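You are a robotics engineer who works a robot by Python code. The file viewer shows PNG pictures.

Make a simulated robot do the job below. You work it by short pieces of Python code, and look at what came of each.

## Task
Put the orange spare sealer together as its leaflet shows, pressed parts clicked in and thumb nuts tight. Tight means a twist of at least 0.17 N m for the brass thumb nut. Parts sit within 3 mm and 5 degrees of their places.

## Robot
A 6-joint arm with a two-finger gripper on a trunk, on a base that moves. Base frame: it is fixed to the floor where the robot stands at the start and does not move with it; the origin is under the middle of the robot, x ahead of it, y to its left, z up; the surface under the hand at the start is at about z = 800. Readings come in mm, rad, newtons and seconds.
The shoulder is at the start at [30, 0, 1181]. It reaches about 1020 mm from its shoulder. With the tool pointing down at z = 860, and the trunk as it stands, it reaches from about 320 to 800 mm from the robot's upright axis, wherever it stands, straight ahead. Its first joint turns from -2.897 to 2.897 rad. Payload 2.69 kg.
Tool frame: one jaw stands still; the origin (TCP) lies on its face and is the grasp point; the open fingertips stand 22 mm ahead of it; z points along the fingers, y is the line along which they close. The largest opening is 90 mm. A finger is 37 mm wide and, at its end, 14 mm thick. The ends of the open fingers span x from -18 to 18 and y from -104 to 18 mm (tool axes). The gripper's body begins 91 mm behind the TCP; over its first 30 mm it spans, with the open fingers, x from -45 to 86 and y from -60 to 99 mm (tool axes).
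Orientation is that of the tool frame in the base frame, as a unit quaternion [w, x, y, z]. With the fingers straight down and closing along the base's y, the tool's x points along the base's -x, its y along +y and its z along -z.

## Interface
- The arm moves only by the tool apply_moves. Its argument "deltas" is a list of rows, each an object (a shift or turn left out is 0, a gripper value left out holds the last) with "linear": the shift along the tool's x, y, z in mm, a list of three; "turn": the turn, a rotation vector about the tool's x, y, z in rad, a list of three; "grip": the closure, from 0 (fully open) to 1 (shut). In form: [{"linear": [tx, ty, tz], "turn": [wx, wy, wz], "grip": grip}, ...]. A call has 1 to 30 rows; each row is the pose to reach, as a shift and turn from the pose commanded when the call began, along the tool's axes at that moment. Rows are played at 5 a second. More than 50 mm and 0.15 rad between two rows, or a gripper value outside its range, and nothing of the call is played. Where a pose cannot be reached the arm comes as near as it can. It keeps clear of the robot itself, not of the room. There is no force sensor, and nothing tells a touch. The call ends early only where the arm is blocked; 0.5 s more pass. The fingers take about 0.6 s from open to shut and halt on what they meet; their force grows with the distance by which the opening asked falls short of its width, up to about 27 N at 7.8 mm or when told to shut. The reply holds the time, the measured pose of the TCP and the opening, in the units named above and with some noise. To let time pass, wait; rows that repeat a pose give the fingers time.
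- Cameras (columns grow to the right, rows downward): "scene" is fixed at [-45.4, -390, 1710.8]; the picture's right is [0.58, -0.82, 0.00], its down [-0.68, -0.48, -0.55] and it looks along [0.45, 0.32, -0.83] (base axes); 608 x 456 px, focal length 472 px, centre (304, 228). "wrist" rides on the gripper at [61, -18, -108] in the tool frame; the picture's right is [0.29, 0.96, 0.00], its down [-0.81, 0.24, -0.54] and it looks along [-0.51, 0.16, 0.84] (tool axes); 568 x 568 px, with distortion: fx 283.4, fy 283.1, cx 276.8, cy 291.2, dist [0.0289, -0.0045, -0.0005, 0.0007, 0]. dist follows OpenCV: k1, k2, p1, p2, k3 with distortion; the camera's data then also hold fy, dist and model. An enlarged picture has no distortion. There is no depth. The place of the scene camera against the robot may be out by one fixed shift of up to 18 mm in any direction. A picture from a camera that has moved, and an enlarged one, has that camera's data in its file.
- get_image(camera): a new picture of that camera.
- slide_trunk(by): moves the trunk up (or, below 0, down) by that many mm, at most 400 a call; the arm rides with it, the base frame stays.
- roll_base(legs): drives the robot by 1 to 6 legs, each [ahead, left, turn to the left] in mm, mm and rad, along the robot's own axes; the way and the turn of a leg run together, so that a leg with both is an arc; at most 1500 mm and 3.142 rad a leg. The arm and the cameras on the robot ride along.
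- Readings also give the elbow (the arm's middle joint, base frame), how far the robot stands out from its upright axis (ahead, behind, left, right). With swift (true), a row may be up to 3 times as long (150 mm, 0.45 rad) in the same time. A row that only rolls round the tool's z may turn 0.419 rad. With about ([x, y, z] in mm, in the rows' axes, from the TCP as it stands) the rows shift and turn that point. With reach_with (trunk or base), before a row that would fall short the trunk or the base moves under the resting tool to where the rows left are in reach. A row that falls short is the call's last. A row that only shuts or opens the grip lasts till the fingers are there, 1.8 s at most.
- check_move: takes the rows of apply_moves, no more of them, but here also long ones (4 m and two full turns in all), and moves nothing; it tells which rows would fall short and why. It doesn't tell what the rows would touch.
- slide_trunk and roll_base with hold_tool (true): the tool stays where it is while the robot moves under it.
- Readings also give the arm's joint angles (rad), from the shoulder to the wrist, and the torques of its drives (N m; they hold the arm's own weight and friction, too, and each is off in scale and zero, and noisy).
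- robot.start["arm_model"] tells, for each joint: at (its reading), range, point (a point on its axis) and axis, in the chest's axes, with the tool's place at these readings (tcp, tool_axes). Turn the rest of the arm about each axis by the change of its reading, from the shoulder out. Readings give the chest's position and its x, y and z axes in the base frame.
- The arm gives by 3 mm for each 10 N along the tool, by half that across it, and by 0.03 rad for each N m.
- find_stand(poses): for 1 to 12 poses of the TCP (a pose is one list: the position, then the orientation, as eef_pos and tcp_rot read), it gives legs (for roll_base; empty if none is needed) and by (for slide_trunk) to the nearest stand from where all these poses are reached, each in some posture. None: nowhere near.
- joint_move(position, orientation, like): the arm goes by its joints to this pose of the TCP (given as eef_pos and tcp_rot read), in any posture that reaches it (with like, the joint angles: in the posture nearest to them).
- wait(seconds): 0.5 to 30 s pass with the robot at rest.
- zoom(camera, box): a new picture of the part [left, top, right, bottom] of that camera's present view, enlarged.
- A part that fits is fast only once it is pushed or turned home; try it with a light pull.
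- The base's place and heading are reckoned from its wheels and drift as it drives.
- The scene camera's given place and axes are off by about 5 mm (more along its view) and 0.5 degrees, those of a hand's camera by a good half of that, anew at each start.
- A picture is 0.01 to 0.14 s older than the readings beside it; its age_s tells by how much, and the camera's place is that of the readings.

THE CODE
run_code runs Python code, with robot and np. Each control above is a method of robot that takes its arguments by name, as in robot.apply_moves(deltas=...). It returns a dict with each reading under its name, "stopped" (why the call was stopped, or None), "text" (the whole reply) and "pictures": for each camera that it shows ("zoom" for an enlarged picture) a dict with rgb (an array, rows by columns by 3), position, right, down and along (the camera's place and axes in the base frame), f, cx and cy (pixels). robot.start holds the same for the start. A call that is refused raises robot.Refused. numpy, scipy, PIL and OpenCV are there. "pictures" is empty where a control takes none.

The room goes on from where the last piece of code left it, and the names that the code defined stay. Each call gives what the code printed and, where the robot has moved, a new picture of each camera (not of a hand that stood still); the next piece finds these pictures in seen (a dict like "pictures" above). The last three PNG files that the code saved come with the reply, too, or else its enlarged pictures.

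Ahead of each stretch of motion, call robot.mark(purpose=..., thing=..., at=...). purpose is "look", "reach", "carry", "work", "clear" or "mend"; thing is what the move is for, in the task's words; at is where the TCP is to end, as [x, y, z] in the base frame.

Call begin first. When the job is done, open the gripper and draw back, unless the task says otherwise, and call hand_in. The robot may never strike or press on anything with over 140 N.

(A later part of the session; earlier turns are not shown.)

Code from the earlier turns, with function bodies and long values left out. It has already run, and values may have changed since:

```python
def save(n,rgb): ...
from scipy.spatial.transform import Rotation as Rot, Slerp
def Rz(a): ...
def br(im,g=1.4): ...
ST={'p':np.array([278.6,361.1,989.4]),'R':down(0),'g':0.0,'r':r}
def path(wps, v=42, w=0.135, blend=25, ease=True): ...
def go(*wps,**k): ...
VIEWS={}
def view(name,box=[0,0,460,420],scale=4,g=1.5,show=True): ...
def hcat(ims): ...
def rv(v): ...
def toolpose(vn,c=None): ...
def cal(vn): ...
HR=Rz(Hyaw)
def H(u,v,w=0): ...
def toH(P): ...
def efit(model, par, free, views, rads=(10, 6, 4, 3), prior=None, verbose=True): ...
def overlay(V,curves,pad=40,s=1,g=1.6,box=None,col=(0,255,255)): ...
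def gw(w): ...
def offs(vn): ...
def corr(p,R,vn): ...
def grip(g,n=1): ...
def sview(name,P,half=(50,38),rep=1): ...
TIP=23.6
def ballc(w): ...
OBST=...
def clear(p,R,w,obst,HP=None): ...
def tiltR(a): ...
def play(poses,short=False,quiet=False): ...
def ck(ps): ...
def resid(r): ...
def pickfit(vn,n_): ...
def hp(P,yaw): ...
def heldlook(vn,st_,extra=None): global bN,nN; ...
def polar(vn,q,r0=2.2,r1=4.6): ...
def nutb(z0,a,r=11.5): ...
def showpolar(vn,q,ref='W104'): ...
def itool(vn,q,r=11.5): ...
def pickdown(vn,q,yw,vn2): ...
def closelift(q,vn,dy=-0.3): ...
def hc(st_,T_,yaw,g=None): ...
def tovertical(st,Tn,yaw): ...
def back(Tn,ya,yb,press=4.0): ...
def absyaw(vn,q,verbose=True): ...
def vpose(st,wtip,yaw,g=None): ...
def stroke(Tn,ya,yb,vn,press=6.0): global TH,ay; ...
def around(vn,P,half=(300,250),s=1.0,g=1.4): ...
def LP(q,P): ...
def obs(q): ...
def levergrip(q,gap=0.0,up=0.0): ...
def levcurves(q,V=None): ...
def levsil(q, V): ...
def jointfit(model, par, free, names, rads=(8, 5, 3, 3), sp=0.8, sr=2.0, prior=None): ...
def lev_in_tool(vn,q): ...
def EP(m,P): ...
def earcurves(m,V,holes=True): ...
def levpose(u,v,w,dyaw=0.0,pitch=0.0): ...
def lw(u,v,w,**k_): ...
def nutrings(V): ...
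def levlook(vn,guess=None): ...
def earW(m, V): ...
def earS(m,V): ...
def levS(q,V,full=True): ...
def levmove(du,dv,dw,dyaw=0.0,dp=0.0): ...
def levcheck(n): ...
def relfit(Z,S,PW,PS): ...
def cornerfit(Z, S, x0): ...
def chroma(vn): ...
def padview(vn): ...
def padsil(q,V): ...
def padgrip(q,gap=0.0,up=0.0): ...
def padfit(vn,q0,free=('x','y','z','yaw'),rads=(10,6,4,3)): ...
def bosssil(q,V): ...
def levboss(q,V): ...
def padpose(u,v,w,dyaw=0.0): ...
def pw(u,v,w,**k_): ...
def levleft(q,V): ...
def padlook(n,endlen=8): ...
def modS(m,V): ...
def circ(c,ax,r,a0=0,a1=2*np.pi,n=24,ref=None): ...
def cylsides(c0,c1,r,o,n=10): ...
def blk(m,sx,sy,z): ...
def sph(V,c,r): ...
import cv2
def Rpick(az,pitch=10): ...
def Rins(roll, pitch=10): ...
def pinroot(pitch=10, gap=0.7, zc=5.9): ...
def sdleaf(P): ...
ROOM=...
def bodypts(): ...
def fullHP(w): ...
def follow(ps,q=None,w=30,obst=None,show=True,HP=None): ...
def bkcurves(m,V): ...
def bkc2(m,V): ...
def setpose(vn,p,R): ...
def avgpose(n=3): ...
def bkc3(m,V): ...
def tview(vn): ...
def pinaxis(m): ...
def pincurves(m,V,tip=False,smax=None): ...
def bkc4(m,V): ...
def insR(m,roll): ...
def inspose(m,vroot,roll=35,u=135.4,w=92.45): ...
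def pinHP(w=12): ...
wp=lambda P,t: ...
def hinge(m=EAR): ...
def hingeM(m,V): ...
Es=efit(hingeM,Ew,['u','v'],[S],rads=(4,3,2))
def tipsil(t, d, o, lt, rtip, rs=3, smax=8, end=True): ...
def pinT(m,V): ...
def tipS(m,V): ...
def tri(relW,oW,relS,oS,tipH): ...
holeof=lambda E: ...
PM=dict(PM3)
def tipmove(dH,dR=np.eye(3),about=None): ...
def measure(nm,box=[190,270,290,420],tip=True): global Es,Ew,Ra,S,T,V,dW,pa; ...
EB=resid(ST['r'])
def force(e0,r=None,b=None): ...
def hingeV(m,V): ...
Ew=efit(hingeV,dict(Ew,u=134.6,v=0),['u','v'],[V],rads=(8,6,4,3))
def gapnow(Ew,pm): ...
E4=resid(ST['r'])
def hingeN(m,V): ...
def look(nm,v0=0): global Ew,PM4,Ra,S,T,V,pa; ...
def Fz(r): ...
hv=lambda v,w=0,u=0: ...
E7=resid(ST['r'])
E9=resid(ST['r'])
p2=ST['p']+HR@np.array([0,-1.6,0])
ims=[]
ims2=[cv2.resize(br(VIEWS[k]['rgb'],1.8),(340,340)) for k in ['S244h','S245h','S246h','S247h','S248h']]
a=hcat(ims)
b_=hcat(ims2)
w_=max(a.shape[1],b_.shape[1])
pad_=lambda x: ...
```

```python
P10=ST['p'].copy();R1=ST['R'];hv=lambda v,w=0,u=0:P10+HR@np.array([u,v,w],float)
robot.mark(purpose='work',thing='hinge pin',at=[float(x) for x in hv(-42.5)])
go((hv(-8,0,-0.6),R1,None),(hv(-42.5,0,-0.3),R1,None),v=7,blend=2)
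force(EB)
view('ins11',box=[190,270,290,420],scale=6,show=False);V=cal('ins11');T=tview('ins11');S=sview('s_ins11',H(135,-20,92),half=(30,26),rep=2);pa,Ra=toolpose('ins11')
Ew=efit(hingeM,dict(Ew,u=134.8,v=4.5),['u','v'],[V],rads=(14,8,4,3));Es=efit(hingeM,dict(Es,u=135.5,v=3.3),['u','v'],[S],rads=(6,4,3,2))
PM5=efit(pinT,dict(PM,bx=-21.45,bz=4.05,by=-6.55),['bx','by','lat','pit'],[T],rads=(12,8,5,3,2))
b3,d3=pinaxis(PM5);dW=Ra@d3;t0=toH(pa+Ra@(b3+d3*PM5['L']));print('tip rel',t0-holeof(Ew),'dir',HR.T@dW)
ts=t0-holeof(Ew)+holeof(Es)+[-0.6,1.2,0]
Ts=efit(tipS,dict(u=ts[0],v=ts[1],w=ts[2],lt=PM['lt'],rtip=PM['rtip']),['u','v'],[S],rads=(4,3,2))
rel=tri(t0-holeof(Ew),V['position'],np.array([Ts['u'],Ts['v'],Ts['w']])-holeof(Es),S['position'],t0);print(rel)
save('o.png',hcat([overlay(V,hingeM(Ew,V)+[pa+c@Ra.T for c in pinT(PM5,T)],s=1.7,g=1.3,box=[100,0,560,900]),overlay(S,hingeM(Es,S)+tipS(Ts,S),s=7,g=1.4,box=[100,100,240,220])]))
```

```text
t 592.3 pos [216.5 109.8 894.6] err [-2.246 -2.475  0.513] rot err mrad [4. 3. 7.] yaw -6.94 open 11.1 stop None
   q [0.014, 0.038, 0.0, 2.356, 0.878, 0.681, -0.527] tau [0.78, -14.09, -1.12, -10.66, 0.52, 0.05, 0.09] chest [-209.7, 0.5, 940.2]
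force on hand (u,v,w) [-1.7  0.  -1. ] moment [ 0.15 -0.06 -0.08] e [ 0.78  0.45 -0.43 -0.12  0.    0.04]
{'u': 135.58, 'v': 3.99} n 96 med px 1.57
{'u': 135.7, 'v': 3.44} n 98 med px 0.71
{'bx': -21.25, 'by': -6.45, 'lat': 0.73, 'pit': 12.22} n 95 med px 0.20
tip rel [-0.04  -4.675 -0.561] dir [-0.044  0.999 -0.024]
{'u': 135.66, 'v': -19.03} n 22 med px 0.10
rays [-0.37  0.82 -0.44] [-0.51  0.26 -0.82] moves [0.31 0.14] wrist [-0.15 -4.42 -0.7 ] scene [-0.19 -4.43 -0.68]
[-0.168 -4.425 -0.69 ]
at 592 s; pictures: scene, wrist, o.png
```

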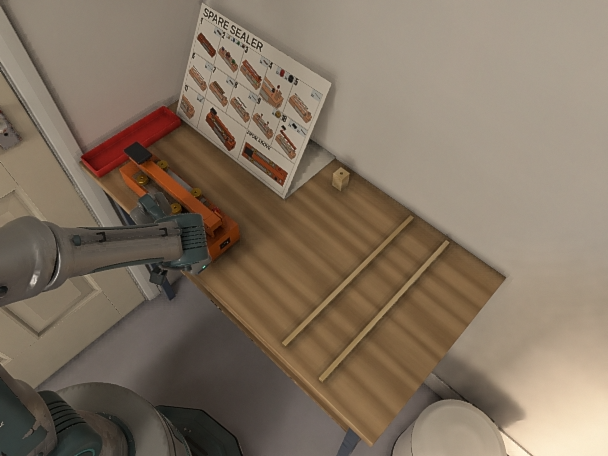

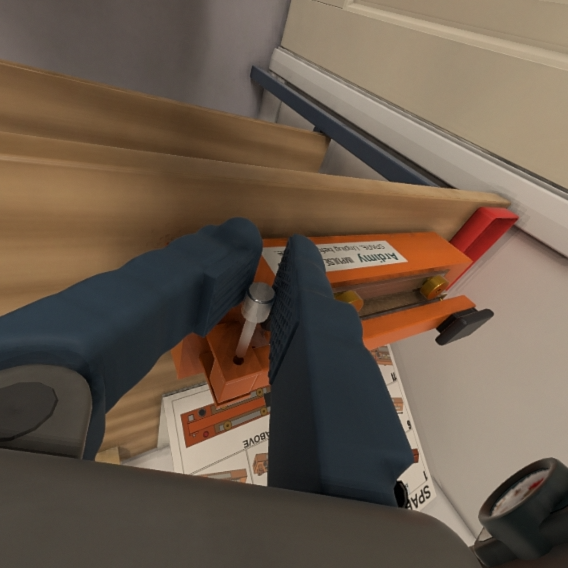

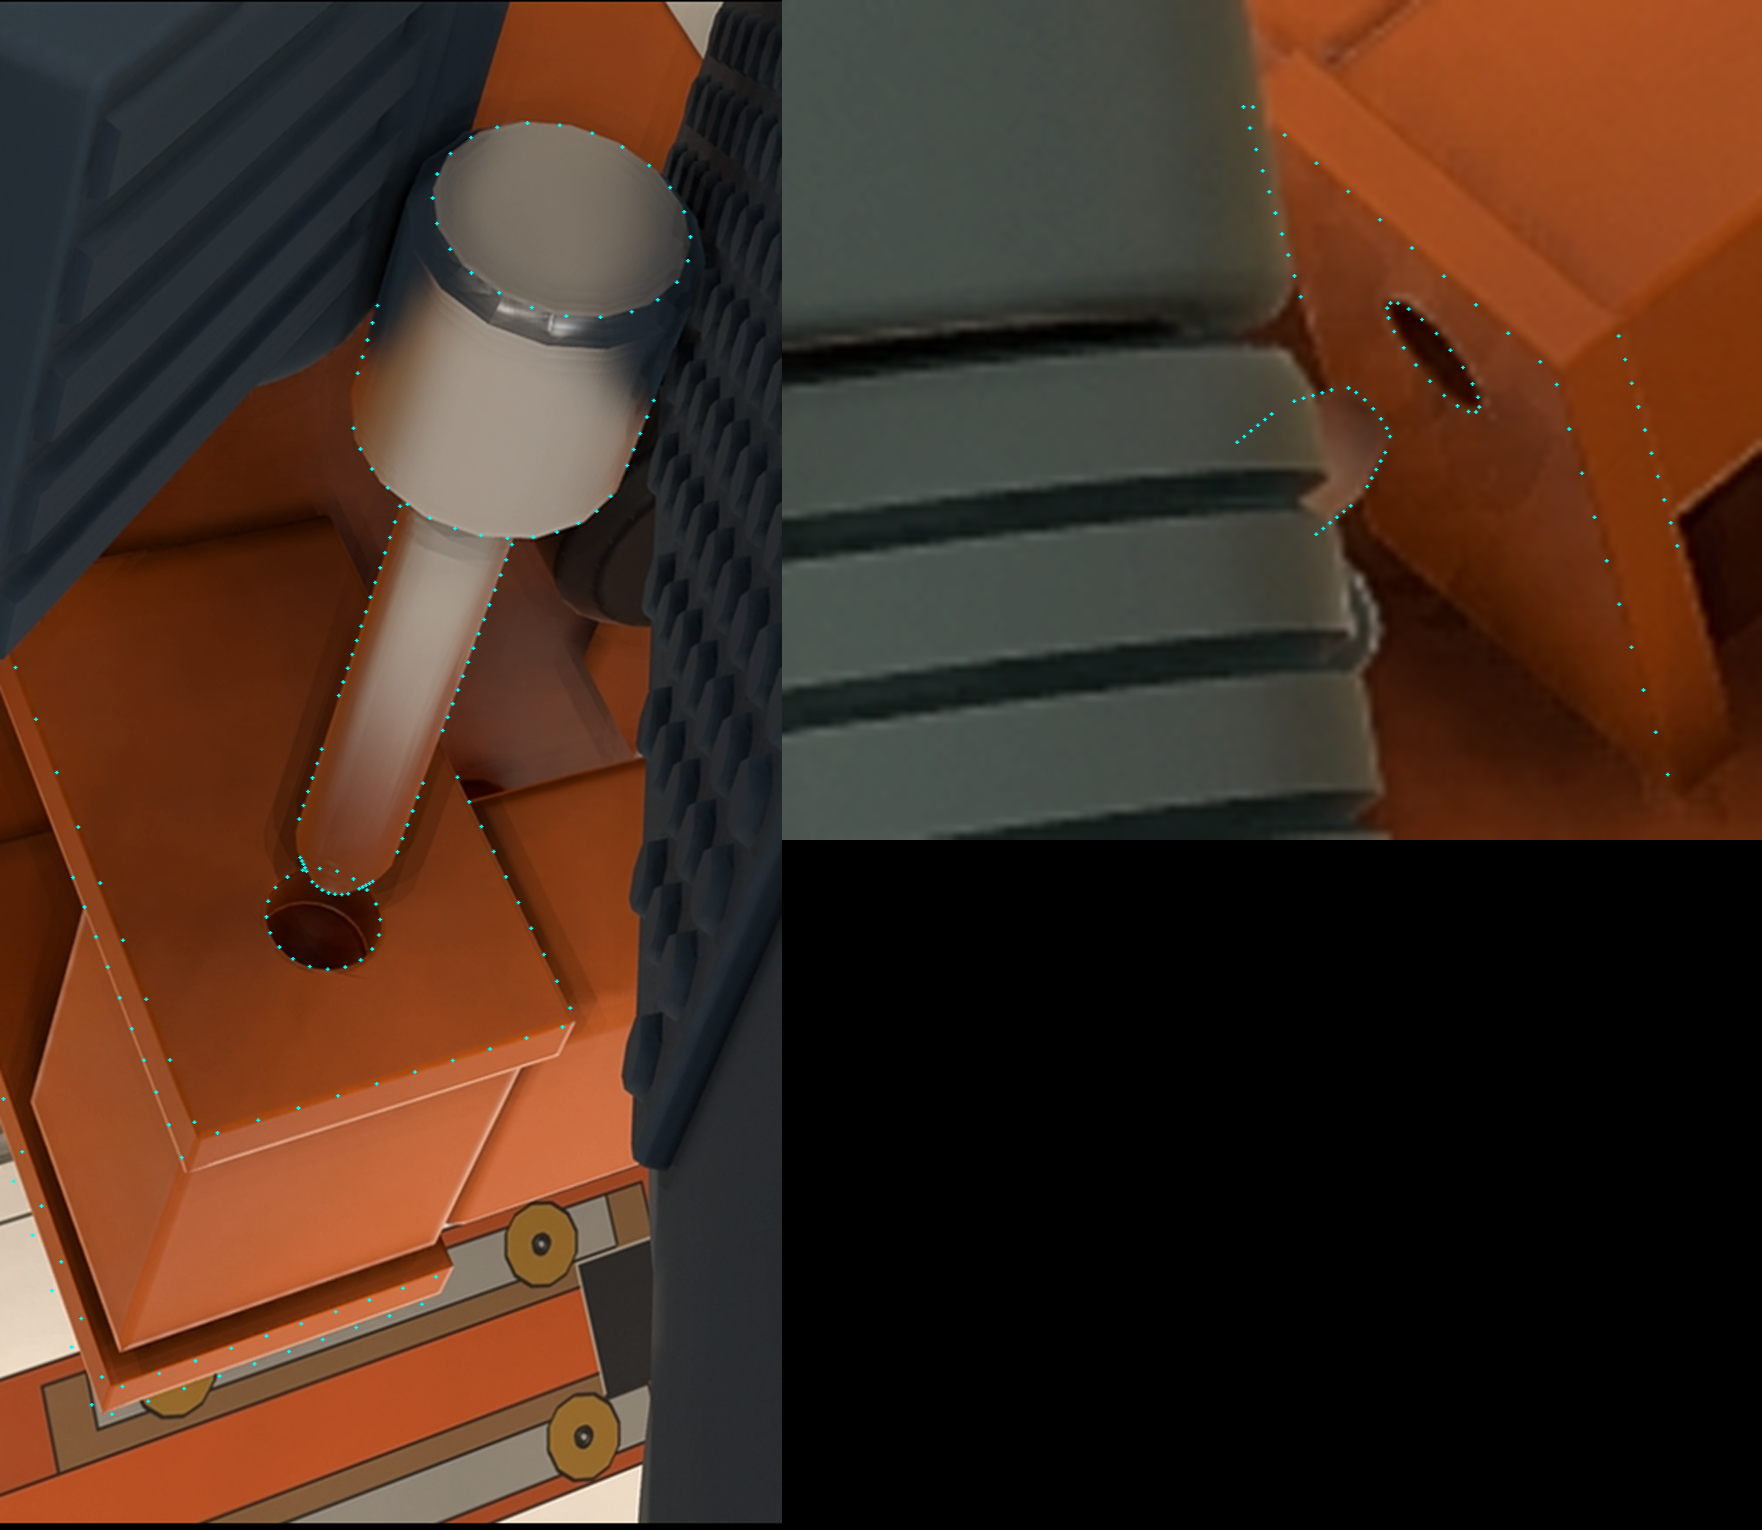

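```python
dR=rv(HR@np.array([0.012,0,-0.012]));b5=pinaxis(PM5)[0]
R2=dR@R1;sh=R1@b5-R2@b5
hv2=lambda v,w=0,u=0:hv(v,w,u)+sh
O3={k:(lambda P,f=f:f(P-[0,3,0])) for k,f in OBST.items() if k!='earN'}
print([clear(toH(hv2(v,0.5,1.5))+[0,-1.5,0],HR.T@R2,11.1,O3) for v in (-20,-10,0,3)])
robot.mark(purpose='work',thing='hinge pin',at=[float(x) for x in hv2(6.3)])
ps=path([(hv2(-39.5,0,-0.4),R2,None),(hv2(-30,0,-0.4),R2,None),(hv2(6.3,0,-0.5),R2,None)],v=3.5,w=0.02,blend=1)
play(ps)
force(E4);force(E9)
PM4=dict(PM5);look('ins12',4.8)
```

```text
[(5.310719162870529, 'knob'), (2.4404245653893226, 'knob'), (0.6074223020813224, 'knob'), (0.2839231643106661, 'knob')]
t 595.8 pos [263.3 105.2 893.5] err [-3.878 -0.876 -0.326] rot err mrad [6. 2. 9.] yaw -7.08 open 11.1 stop None
   q [0.024, 0.136, 0.0, 2.241, 0.873, 0.686, -0.518] tau [2.92, -18.18, -1.65, -15.37, 0.82, -1.24, 0.06] chest [-210.0, 0.9, 940.1]
force on hand (u,v,w) [-1.3 -5.1 -3.2] moment [ 0.21  0.12 -0.06] e [ 1.21 -0.99 -3.65  0.24 -1.04  0.01]
force on hand (u,v,w) [-0.2 -7.9 -3.2] moment [ 0.34  0.04 -0.09] e [ 1.31 -0.44 -5.04  0.56 -1.29  0.03]
{'u': 135.31, 'v': 5.59} n 40 med px 0.13
{'bx': -21.32, 'by': -6.38} n 37 med px 0.53
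on-axis root rel [ 0.15  0.08 -0.13] t 1.0
offs [ 1.3  -3.53  0.89]
at 596 s; pictures: scene, wrist, o.png
```

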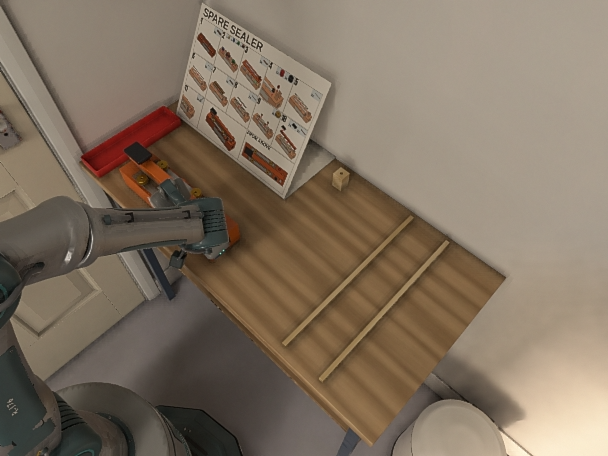

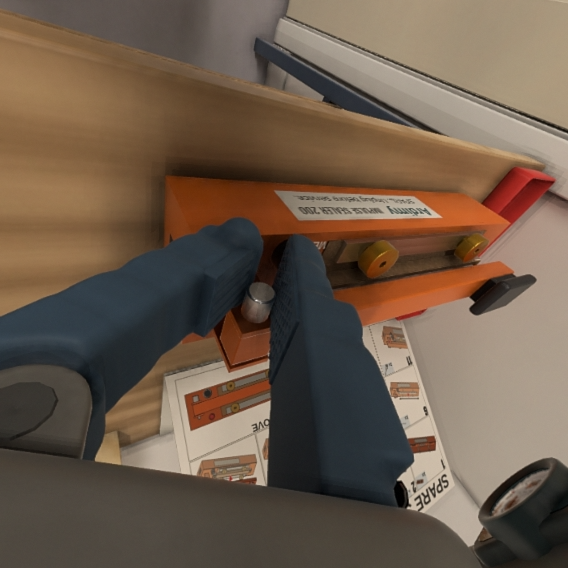

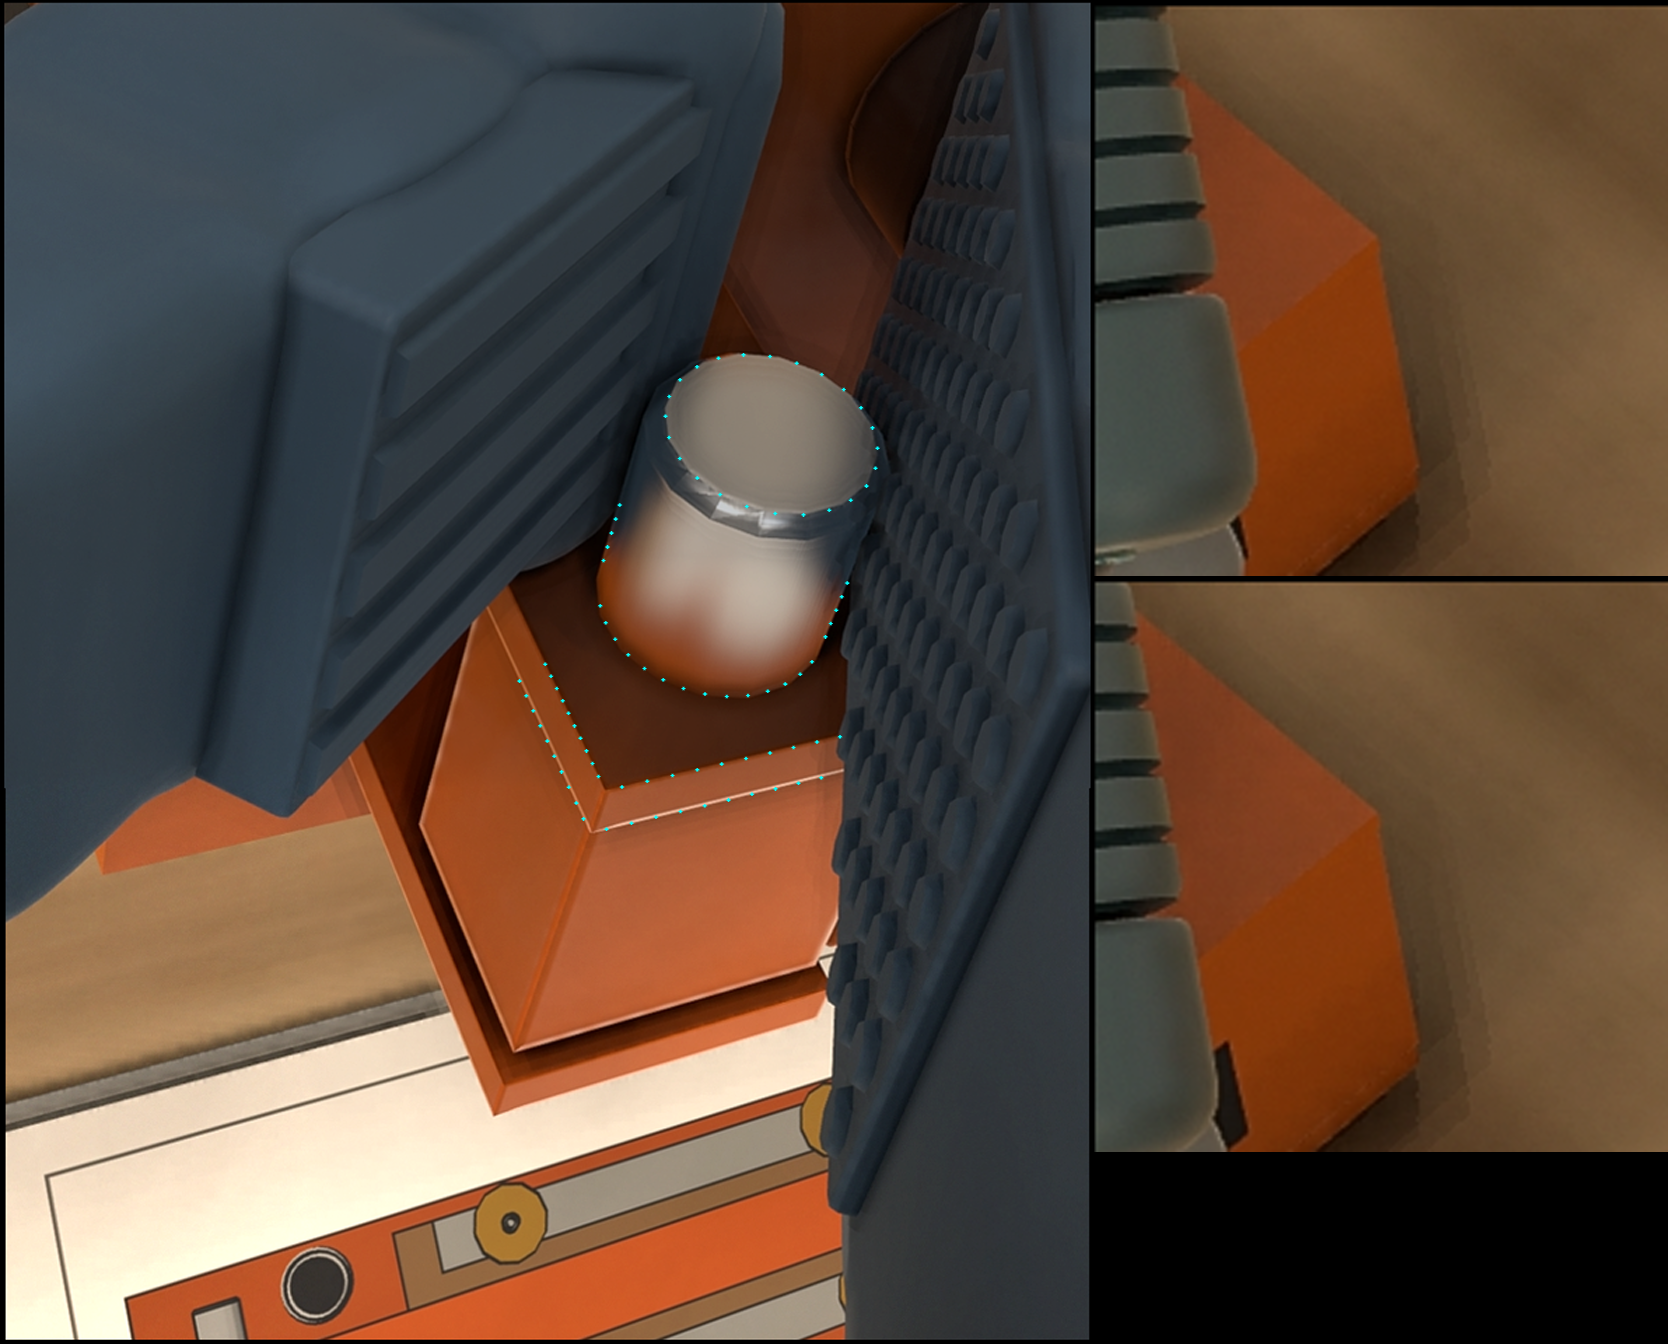

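```python
P12=ST['p'].copy();hv=lambda v,w=0,u=0:P12+HR@np.array([u,v,w],float);R2=ST['R']
robot.mark(purpose='work',thing='hinge pin',at=[float(x) for x in hv(-4.5)])
play([(hv(v),R2,ST['g']) for v in (0.9,1.8,1.8,0.8,-1.0,-2.6,-3.8,-4.5)])
force(E4);force(E9)
look('ins13',4.8)
```

```text
t 597.7 pos [261.2 105.7 893.8] err [-1.52  -0.989 -0.026] rot err mrad [5. 0. 9.] yaw -7.05 open 10.4 stop None
   q [0.024, 0.129, 0.0, 2.248, 0.876, 0.684, -0.52] tau [1.79, -17.62, -1.67, -10.11, 0.27, 0.03, 0.11] chest [-207.8, -1.2, 939.6]
force on hand (u,v,w) [-1.5  3.1 -0. ] moment [-0.13  0.07  0.11] e [ 0.08 -0.65  1.62 -0.31  0.23  0.06]
force on hand (u,v,w) [-0.4  0.3 -0. ] moment [ 0.01 -0.01  0.07] e [ 0.18 -0.1   0.23  0.01 -0.02  0.08]
{'u': 135.71, 'v': 3.88} n 40 med px 0.20
{'bx': -21.55, 'by': -6.29} n 39 med px 0.64
on-axis root rel [ 0.02 -1.04 -0.02] t -0.3
offs [ 1.06 -1.14  0.2 ]
at 598 s; pictures: scene, wrist, o.png
```

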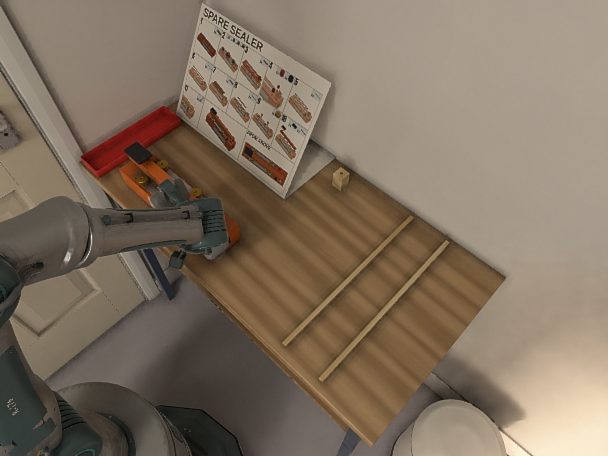

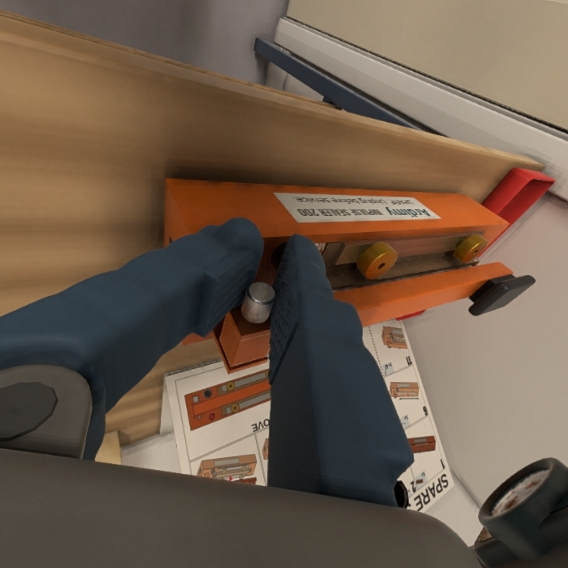

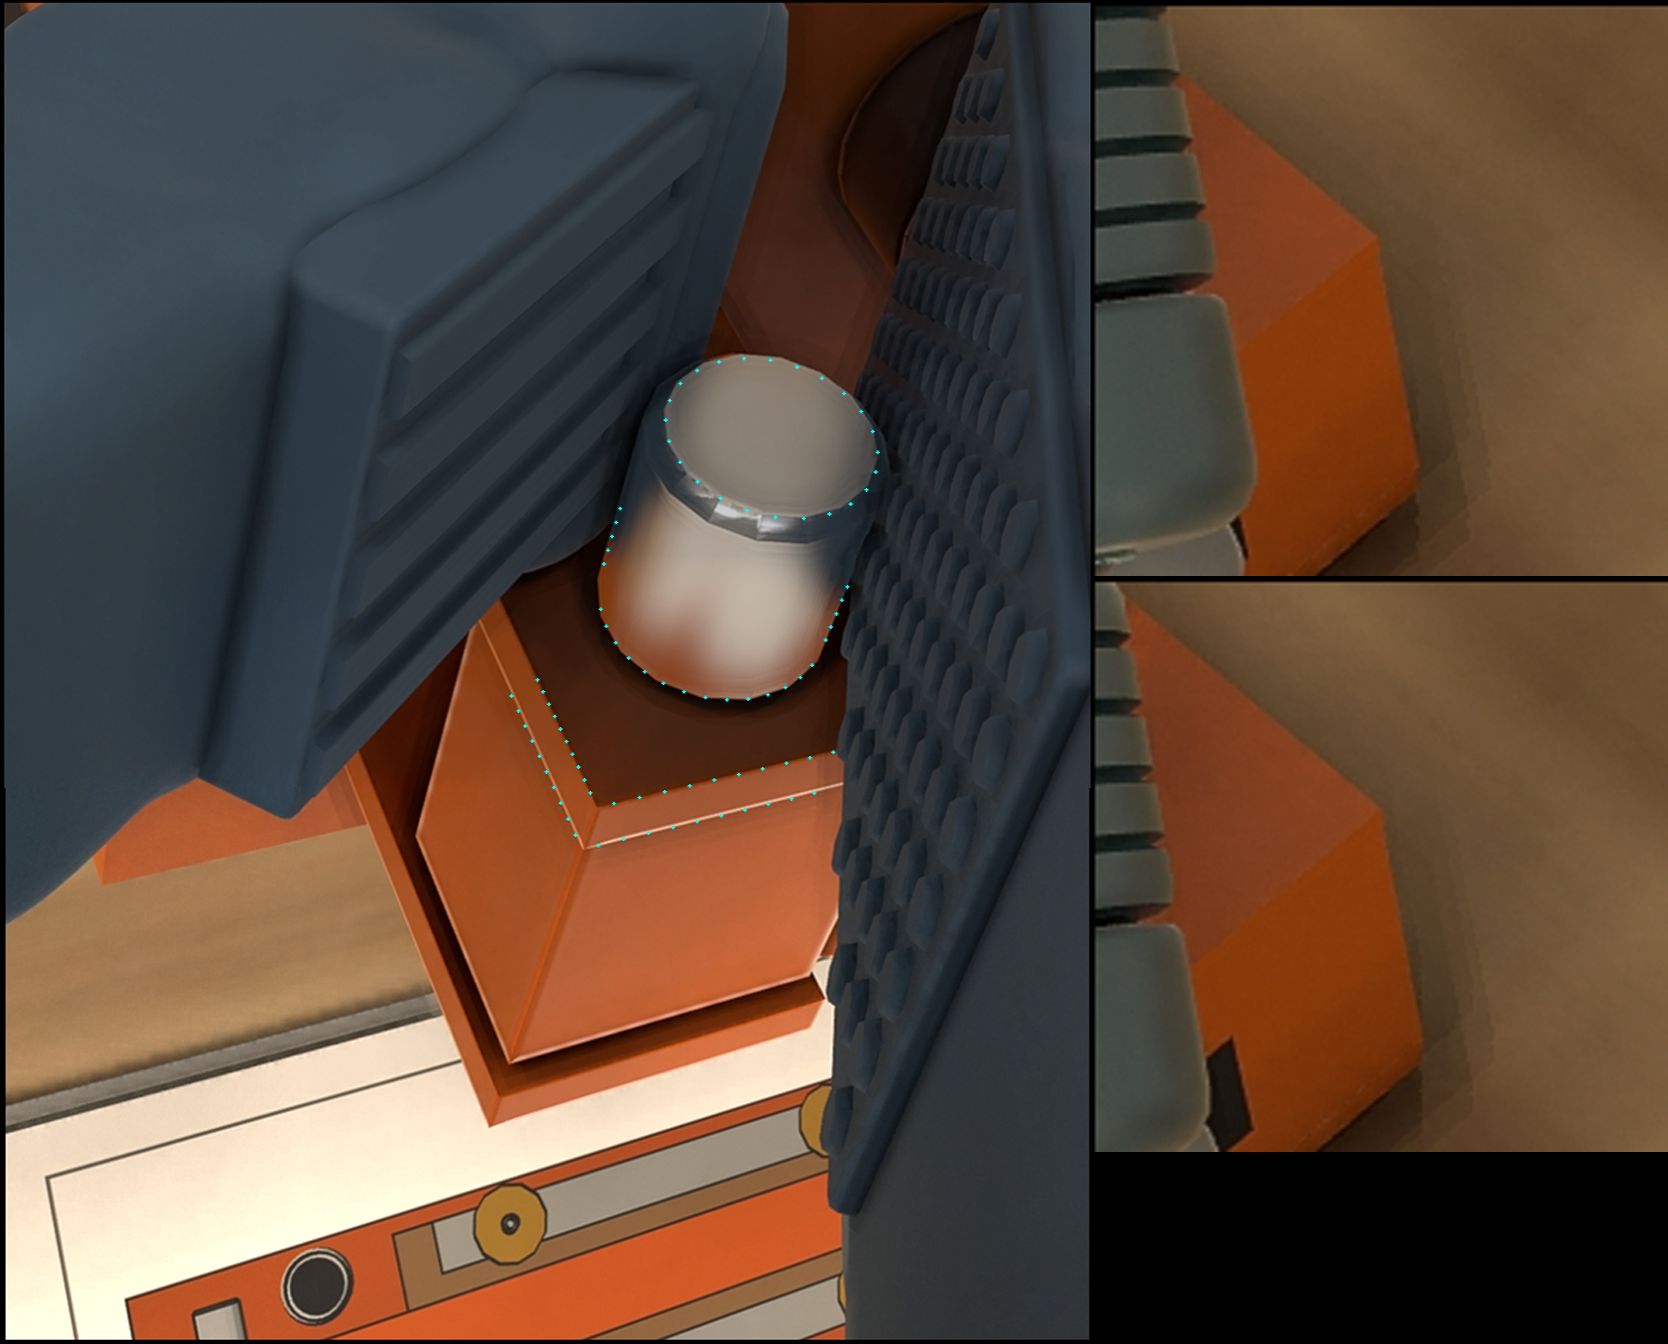

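```python
U0,V0=135.5,4.2
O4={k:(lambda P,f=f:f(P-np.c_[0*P[:,0],V0*(P[:,0]+150)/285,0*P[:,0]])) for k,f in OBST.items()}
def sdpin(P):
    r_=np.hypot(P[:,0]-U0,P[:,2]-92.1);out=[]
    for lo,hi,rr in ((-34.3,-19.3,7),(-19,24,3)):
        q=np.stack([r_-rr,np.abs(P[:,1]-V0-(lo+hi)/2)-(hi-lo)/2],1);out.append(np.linalg.norm(np.maximum(q,0),axis=1)+np.minimum(q.max(1),0))
    return np.minimum(*out)
O5={**O4,'pin':sdpin}
pn,Rn=toolpose('ins13')
for w_ in (11,15,17,19): print(w_,clear(toH(pn),HR.T@Rn,w_,{k:O4[k] for k in ('housing',)}),clear(toH(pn),HR.T@Rn,w_,{k:O4[k] for k in ('knob',)}))
Rq=Rz(0.012)@HR@np.array([[-1,0,0],[0,1,0],[0,0,-1.]]).T@tiltR(18);print((HR.T@Rq).round(2))
def pinchpose(gap=0,up=0,u0=U0,v0=V0,dw=0): return H(u0+5,v0+18+gap,103.1+up+dw)-Rq@np.array([0,0,TIP-5.5])
for w_ in (66,60,53,51): print(w_,clear(toH(pinchpose(0)),HR.T@Rq,w_,{k:f for k,f in O5.items() if k!='earF'},fullHP(w_)),toH(pinchpose(0)+Rq@np.r_[0,ballc(w_)]).round(1))
fv=HR@np.array([-np.sin(np.radians(31)),0,-np.cos(np.radians(31))]);R0=ST['R'];p0=ST['p'];sl=Slerp([0,1],Rot.from_matrix([R0,Rq]))
pq=pinchpose(3,26)
W_=[(p0-fv*14+HR@[0,-1.2,0]+R0[:,1]*0.8,R0,gw(17)),(p0-fv*42+HR@[0,-3,0],sl(0.05).as_matrix(),gw(20)),((p0-fv*42+pq)/2+[0,0,22],sl(0.6).as_matrix(),gw(45)),(pq+[0,0,8],Rq,gw(66)),(pq,Rq,gw(66))]
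ps=path(W_,v=14,blend=10);print(len(ps));q=None
for x in ps:
    w_=max(17,90*(1-x[2]));q,c=follow([x],q=q,w=w_,obst={**O5,**ROOM})
ck(ps)
```

```text
11 (3.048428664435276, 'housing') (-0.04215580164520105, 'knob')
15 (1.9536327857877367, 'housing') (-0.04215580164520105, 'knob')
17 (0.9929771018318405, 'housing') (-0.04215580164520105, 'knob')
19 (-0.40503693687569786, 'housing') (-0.04215580164520105, 'knob')
[[-1.   -0.01 -0.  ]
 [-0.01  0.95  0.31]
 [ 0.    0.31 -0.95]]
66 (2.8899579111145908, 'pin') [141.4 -54.2  92.2]
60 (2.8899579111145908, 'pin') [141.3 -47.9  92.5]
53 (0.7357555918414125, 'pin') [141.3 -40.8  93.2]
51 (-1.2614075927204151, 'pin') [141.2 -38.8  93.6]
16
[132. -36.  99.] [ 0.01  0.13  2.24  0.86  0.68 -0.49] dq 0.03 e 0.0 -0.1 pin
[138. -37. 110.] [ 0.03  0.11  2.23  0.83  0.7  -0.45] dq 0.03 e 0.0 0.2 pin
[145. -38. 121.] [ 0.04  0.08  2.23  0.8   0.72 -0.39] dq 0.06 e 0.0 1.8 earN
[150. -37. 131.] [ 0.04  0.05  2.22  0.77  0.72 -0.31] dq 0.08 e 0.0 10.3 earN
[150. -33. 136.] [ 0.02  0.03  2.22  0.72  0.68 -0.13] dq 0.18 e 0.0 14.5 earN
[149. -28. 141.] [-0.01  0.02  2.22  0.66  0.63  0.08] dq 0.20 e 0.0 18.1 earN
[148. -23. 146.] [-0.04  0.01  2.2   0.57  0.6   0.3 ] dq 0.23 e 0.0 22.0 earN
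[148. -18. 151.] [-0.07  0.01  2.19  0.47  0.58  0.55] dq 0.24 e 0.0 26.1 earN
[147. -13. 155.] [-0.1   0.01  2.17  0.35  0.57  0.8 ] dq 0.26 e 0.0 30.3 earN
[146.  -8. 158.] [-0.13  0.02  2.14  0.23  0.58  1.05] dq 0.25 e 0.0 33.0 pin
[145.  -3. 159.] [-0.16  0.03  2.11  0.11  0.6   1.3 ] dq 0.24 e 0.0 31.6 pin
[144.   3. 158.] [-0.18  0.06  2.08  0.01  0.62  1.52] dq 0.23 e 0.0 28.8 pin
[142.  10. 157.] [-0.2   0.08  2.04 -0.07  0.66  1.73] dq 0.21 e 0.0 26.3 pin
[141.  16. 155.] [-0.22  0.11  2.   -0.13  0.71  1.92] dq 0.19 e 0.0 24.8 pin
[141.  20. 151.] [-0.23  0.14  1.98 -0.16  0.74  2.03] dq 0.11 e 0.0 21.7 pin
[141.  20. 146.] [-0.23  0.14  1.99 -0.17  0.72  2.04] dq 0.01 e 0.0 18.5 pin
16 every row is in reach
at 598 s; pictures: scene, wrist
```

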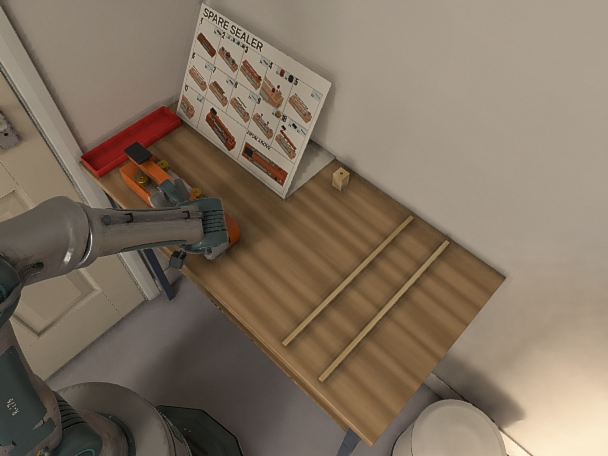

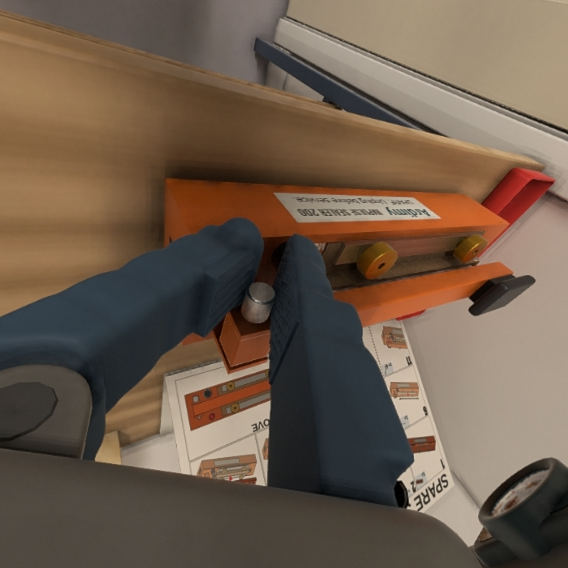

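```python
robot.mark(purpose='clear',thing='hinge pin',at=[float(x) for x in p0-fv*42])
grip(gw(16))
W_=[(p0-fv*12+HR@[0,-1.5,0]+R0[:,1]*1.2,R0,gw(16)),(p0-fv*42+HR@[0,-3.5,0]+R0[:,1]*2,sl(0.05).as_matrix(),gw(21)),((p0-fv*42+pq)/2+[0,0,18],sl(0.6).as_matrix(),gw(45)),(pq+[0,0,8],Rq,gw(66)),(pq,Rq,gw(66))]
ps=path(W_,v=14,blend=10)
robot.mark(purpose='reach',thing='hinge pin',at=[float(x) for x in pq])
play(ps)
view('pch1',box=[60,120,360,400],scale=5)
```

```text
t 598.5 pos [261.6 104.6 895.2] err [-1.12  -2.089  1.374] rot err mrad [6. 2. 9.] yaw -7.08 open 15.8 stop None
t 602.0 pos [314.5  85.2 943.9] err [-1.597 -2.909 -1.443] rot err mrad [ 6. -1.  5.] yaw -96.95 open 65.6 stop None
   q [-0.218, 0.129, 0.0, 2.0, -0.145, 0.719, 2.005] tau [0.95, -19.29, -1.47, -12.38, -0.16, -0.53, 0.02] chest [-208.9, -0.5, 939.6]
at 602 s; pictures: scene, wrist, pch1.png
```

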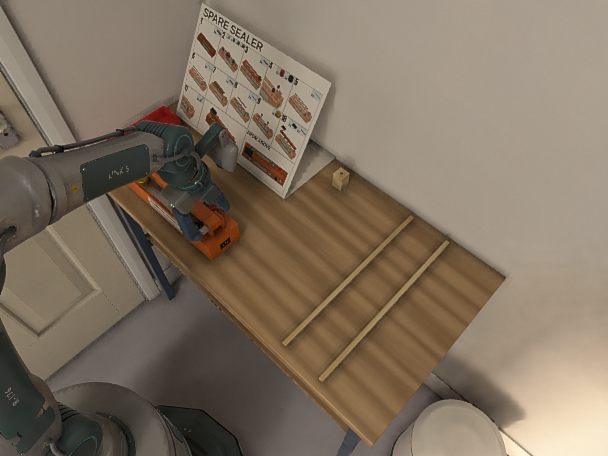

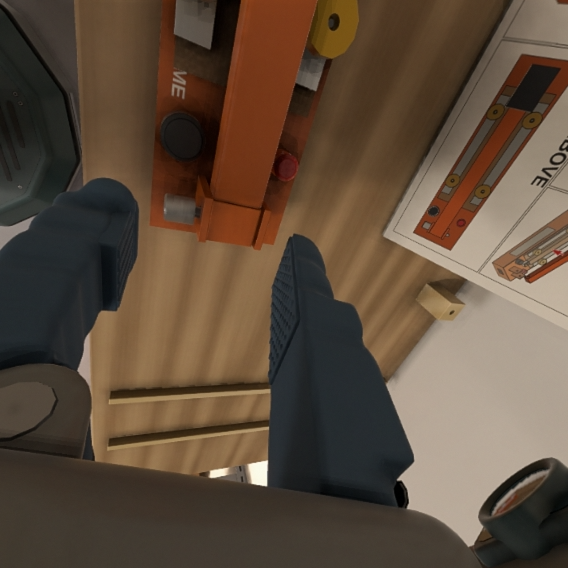

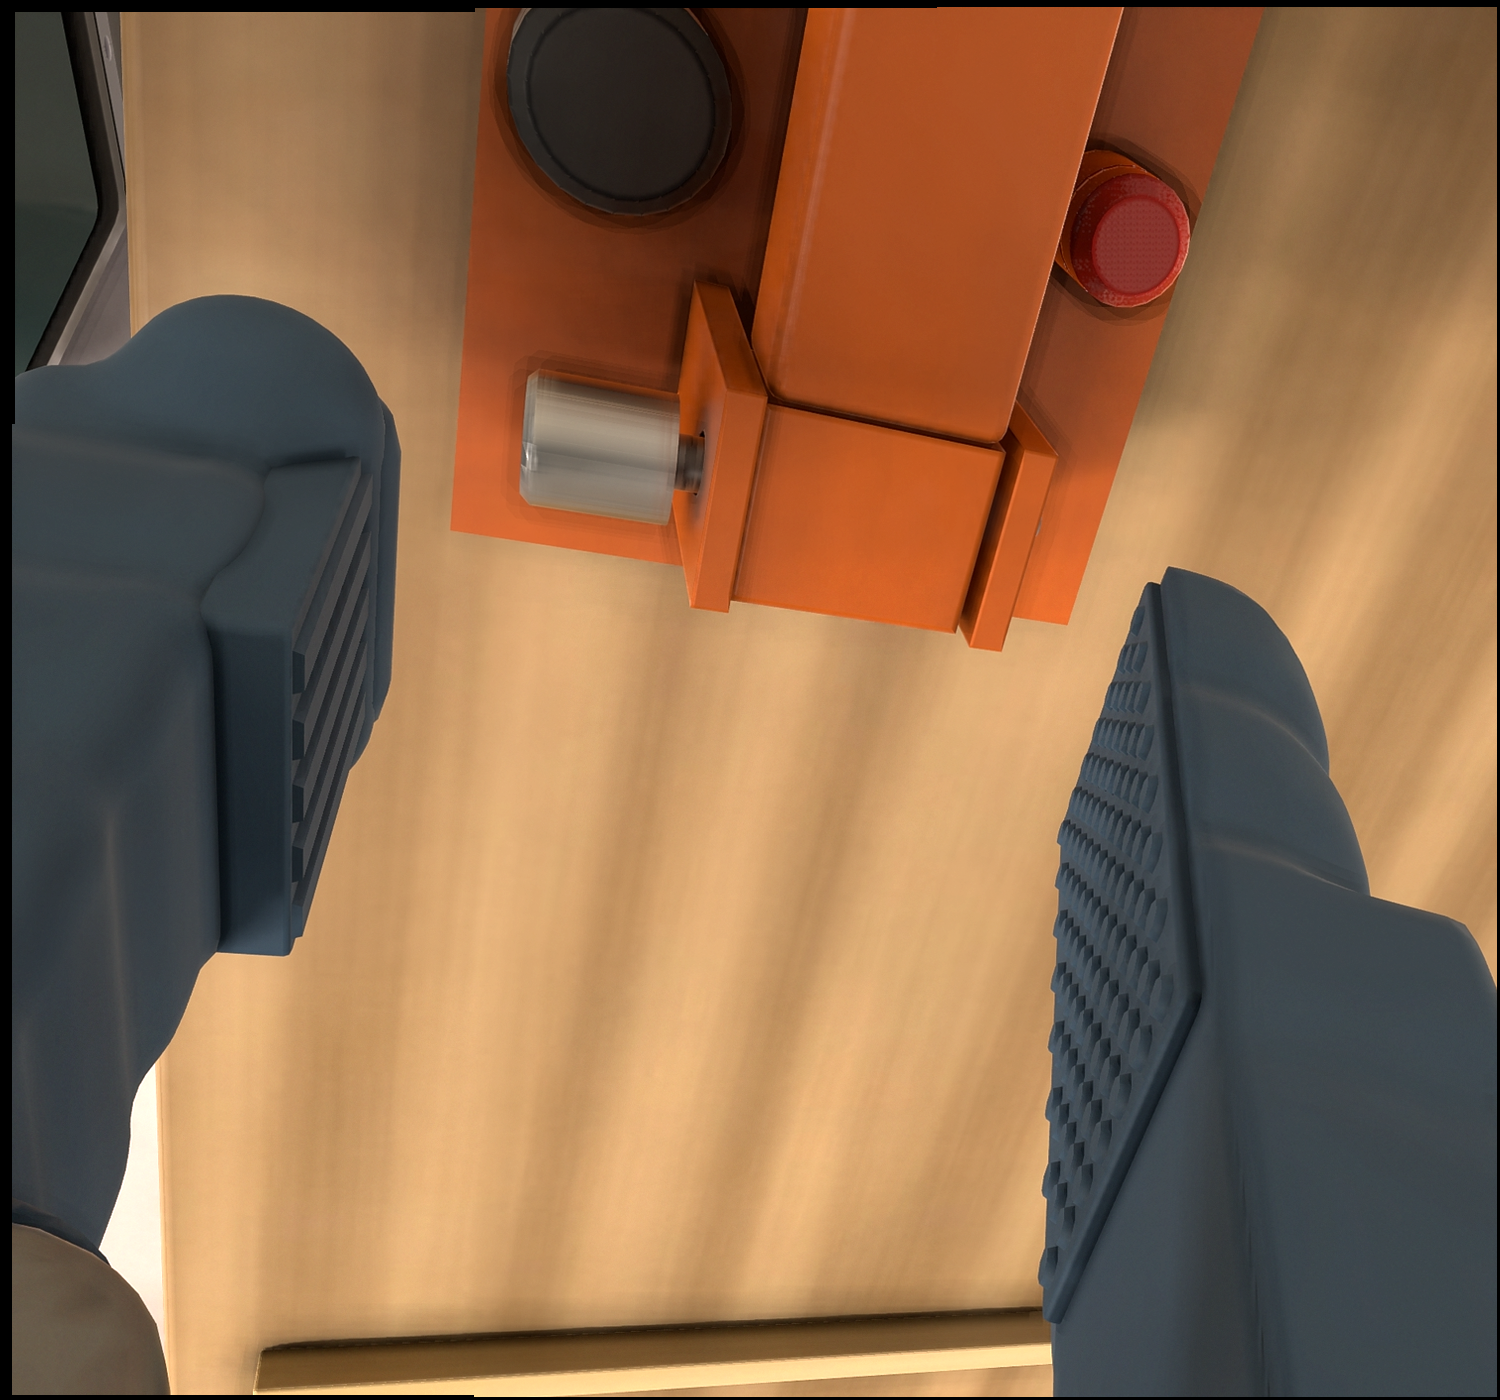

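```python
print(ST['r']['time_s'], toH(ST['p']).round(1), ST['r']['opening'])
def EQ(m,X):
    X=np.array(X,float)@Rz(m['rot']/1000).T+[m['u'],m['v'],m['dw']];return np.array([H(*x) for x in X])
def earsTop(m,V):
    t=103.1;P=lambda a,b,n=10:EQ(m,np.linspace(a,b,n))
    return [P((-11,-18,t),(11,-18,t)),P((-11,18,t),(11,18,t)),P((-11,14,t),(11,14,t)),P((12,-17.3,t),(12,-14.7,t),4),P((12,14.7,t),(12,17.3,t),4),P((-12,14.7,t),(-12,17.3,t),4),P((-12,-17.3,t),(-12,-14.7,t),4),P((12,-18,t-1),(12,-18,85),6)]
def headM(m,V):
    a,b=EQ(m,[(0,-18-m['gap'],92.1),(0,-33-m['gap'],92.1)]);d=(a-b)/15;o=np.array(V['position']);ref=o-a
    return cylsides(b+2*d,a-d,6.95,o,8)+[circ(a,d,6.95,-1.2,1.2,n=12,ref=ref),circ(b,d,6,1.95,4.4,n=10,ref=ref)]
V=cal('pch1');EQ0=dict(u=135.5,v=4.2,dw=0,rot=12,gap=3)
Eq=efit(earsTop,EQ0,['u','v'],[V],rads=(14,8,5,3));Eq2=efit(earsTop,Eq,['u','v','dw','rot'],[V],rads=(4,3,2))
Eq=efit(headM,Eq,['gap'],[V],rads=(10,6,3))
print(HR.T@offs('pch1')[0],Rot.from_matrix(offs('pch1')[1]).as_rotvec())
save('o.png',overlay(V,earsTop(Eq,V)+headM(Eq,V),s=2,g=1.2))
```

```text
602.0 [140.6  19.6 146.3] 65.6
{'u': 136.07, 'v': 3.87} n 48 med px 0.52
{'u': 137.15, 'v': 4.81, 'dw': -2.41, 'rot': 14.37} n 52 med px 0.31
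{'gap': 2.04} n 37 med px 2.62
[ 2.277 -1.008 -0.158] [0.007 0.    0.004]
at 602 s; pictures: o.png
```

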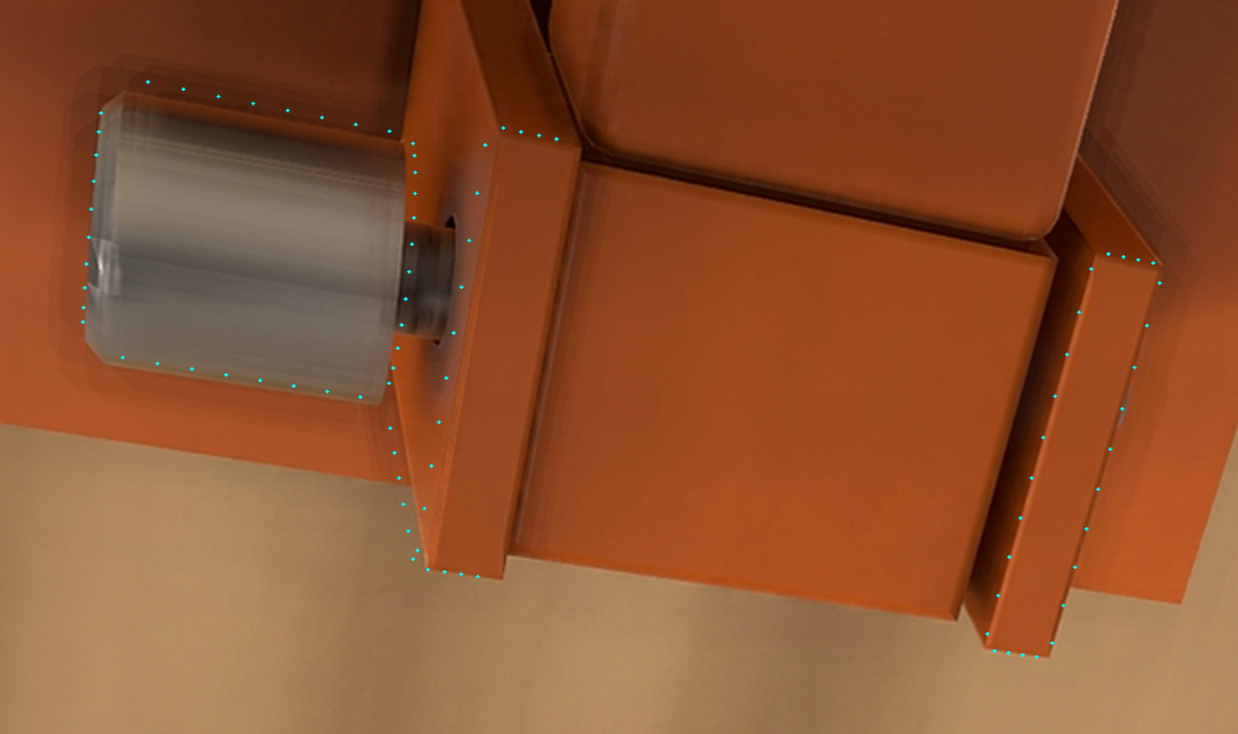

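```python
kw=dict(u0=136.4,v0=4.1,dw=-0.7)
pA,RA_=corr(pinchpose(2.5,5,**kw),Rq,'pch1');pB,_=corr(pinchpose(0.4,0,**kw),Rq,'pch1')
robot.mark(purpose='reach',thing='hinge pin',at=[float(x) for x in pB])
go((pA,RA_,gw(62)),(pB,RA_,gw(59)),v=7,blend=3)
view('pch2',box=[110,150,340,330],scale=6,show=False);V=cal('pch2');pa,Ra=toolpose('pch2')
def earsTop2(m,V):
    t=103.1;P=lambda a,b,n=10:EQ(m,np.linspace(a,b,n));o=17.78;i=13.85;h=11.88
    return [P((-11,-o,t),(11,-o,t)),P((-11,i,t),(11,i,t)),P((h,-17.1,t),(h,-14.5,t),4),P((h,14.5,t),(h,17.1,t),4),P((-h,14.5,t),(-h,17.1,t),4),P((-h,-17.1,t),(-h,-14.5,t),4),P((h,-o,t-1),(h,-o,85),6)]
Eq=efit(earsTop2,dict(Eq,u=136.4,v=4.1,dw=-0.7),['u','v'],[V],rads=(14,8,5,3));Eq2=efit(earsTop2,Eq,['u','v','dw'],[V],rads=(4,3,2))
for E_ in (Eq,Eq2): print('far ear edge in tool',((EQ(E_,[(0,17.8,103.1)])[0]-pa)@Ra).round(1),'head end',((EQ(E_,[(0,-32.8,92.1)])[0]-pa)@Ra).round(1))
print(ballc(51));Ep=resid(ST['r']);print(Ep)
save('o.png',overlay(V,earsTop2(Eq,V),s=1,g=1.3,box=[0,0,1380,1080]))
```

```text
t 603.6 pos [313.5  88.3 919.3] err [-1.109 -1.404  0.499] rot err mrad [ 6. -3. 12.] yaw -96.73 open 59.8 stop None
   q [-0.227, 0.159, 0.0, 2.042, -0.175, 0.648, 2.042] tau [0.25, -18.34, -1.64, -11.88, -0.08, -0.37, 0.08] chest [-208.9, -0.5, 939.6]
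{'u': 136.3, 'v': 4.3} n 42 med px 0.50
{'u': 136.18, 'v': 4.21, 'dw': -0.44} n 42 med px 0.17
far ear edge in tool [ 4.1 -0.4 18.8] head end [  4.4 -51.9  13.5]
far ear edge in tool [ 4.3 -0.4 18.5] head end [  4.5 -51.9  13.2]
[-61.      8.299]
[-0.418  0.395  0.234  0.004  0.107 -0.002]
at 604 s; pictures: scene, wrist, o.png
```

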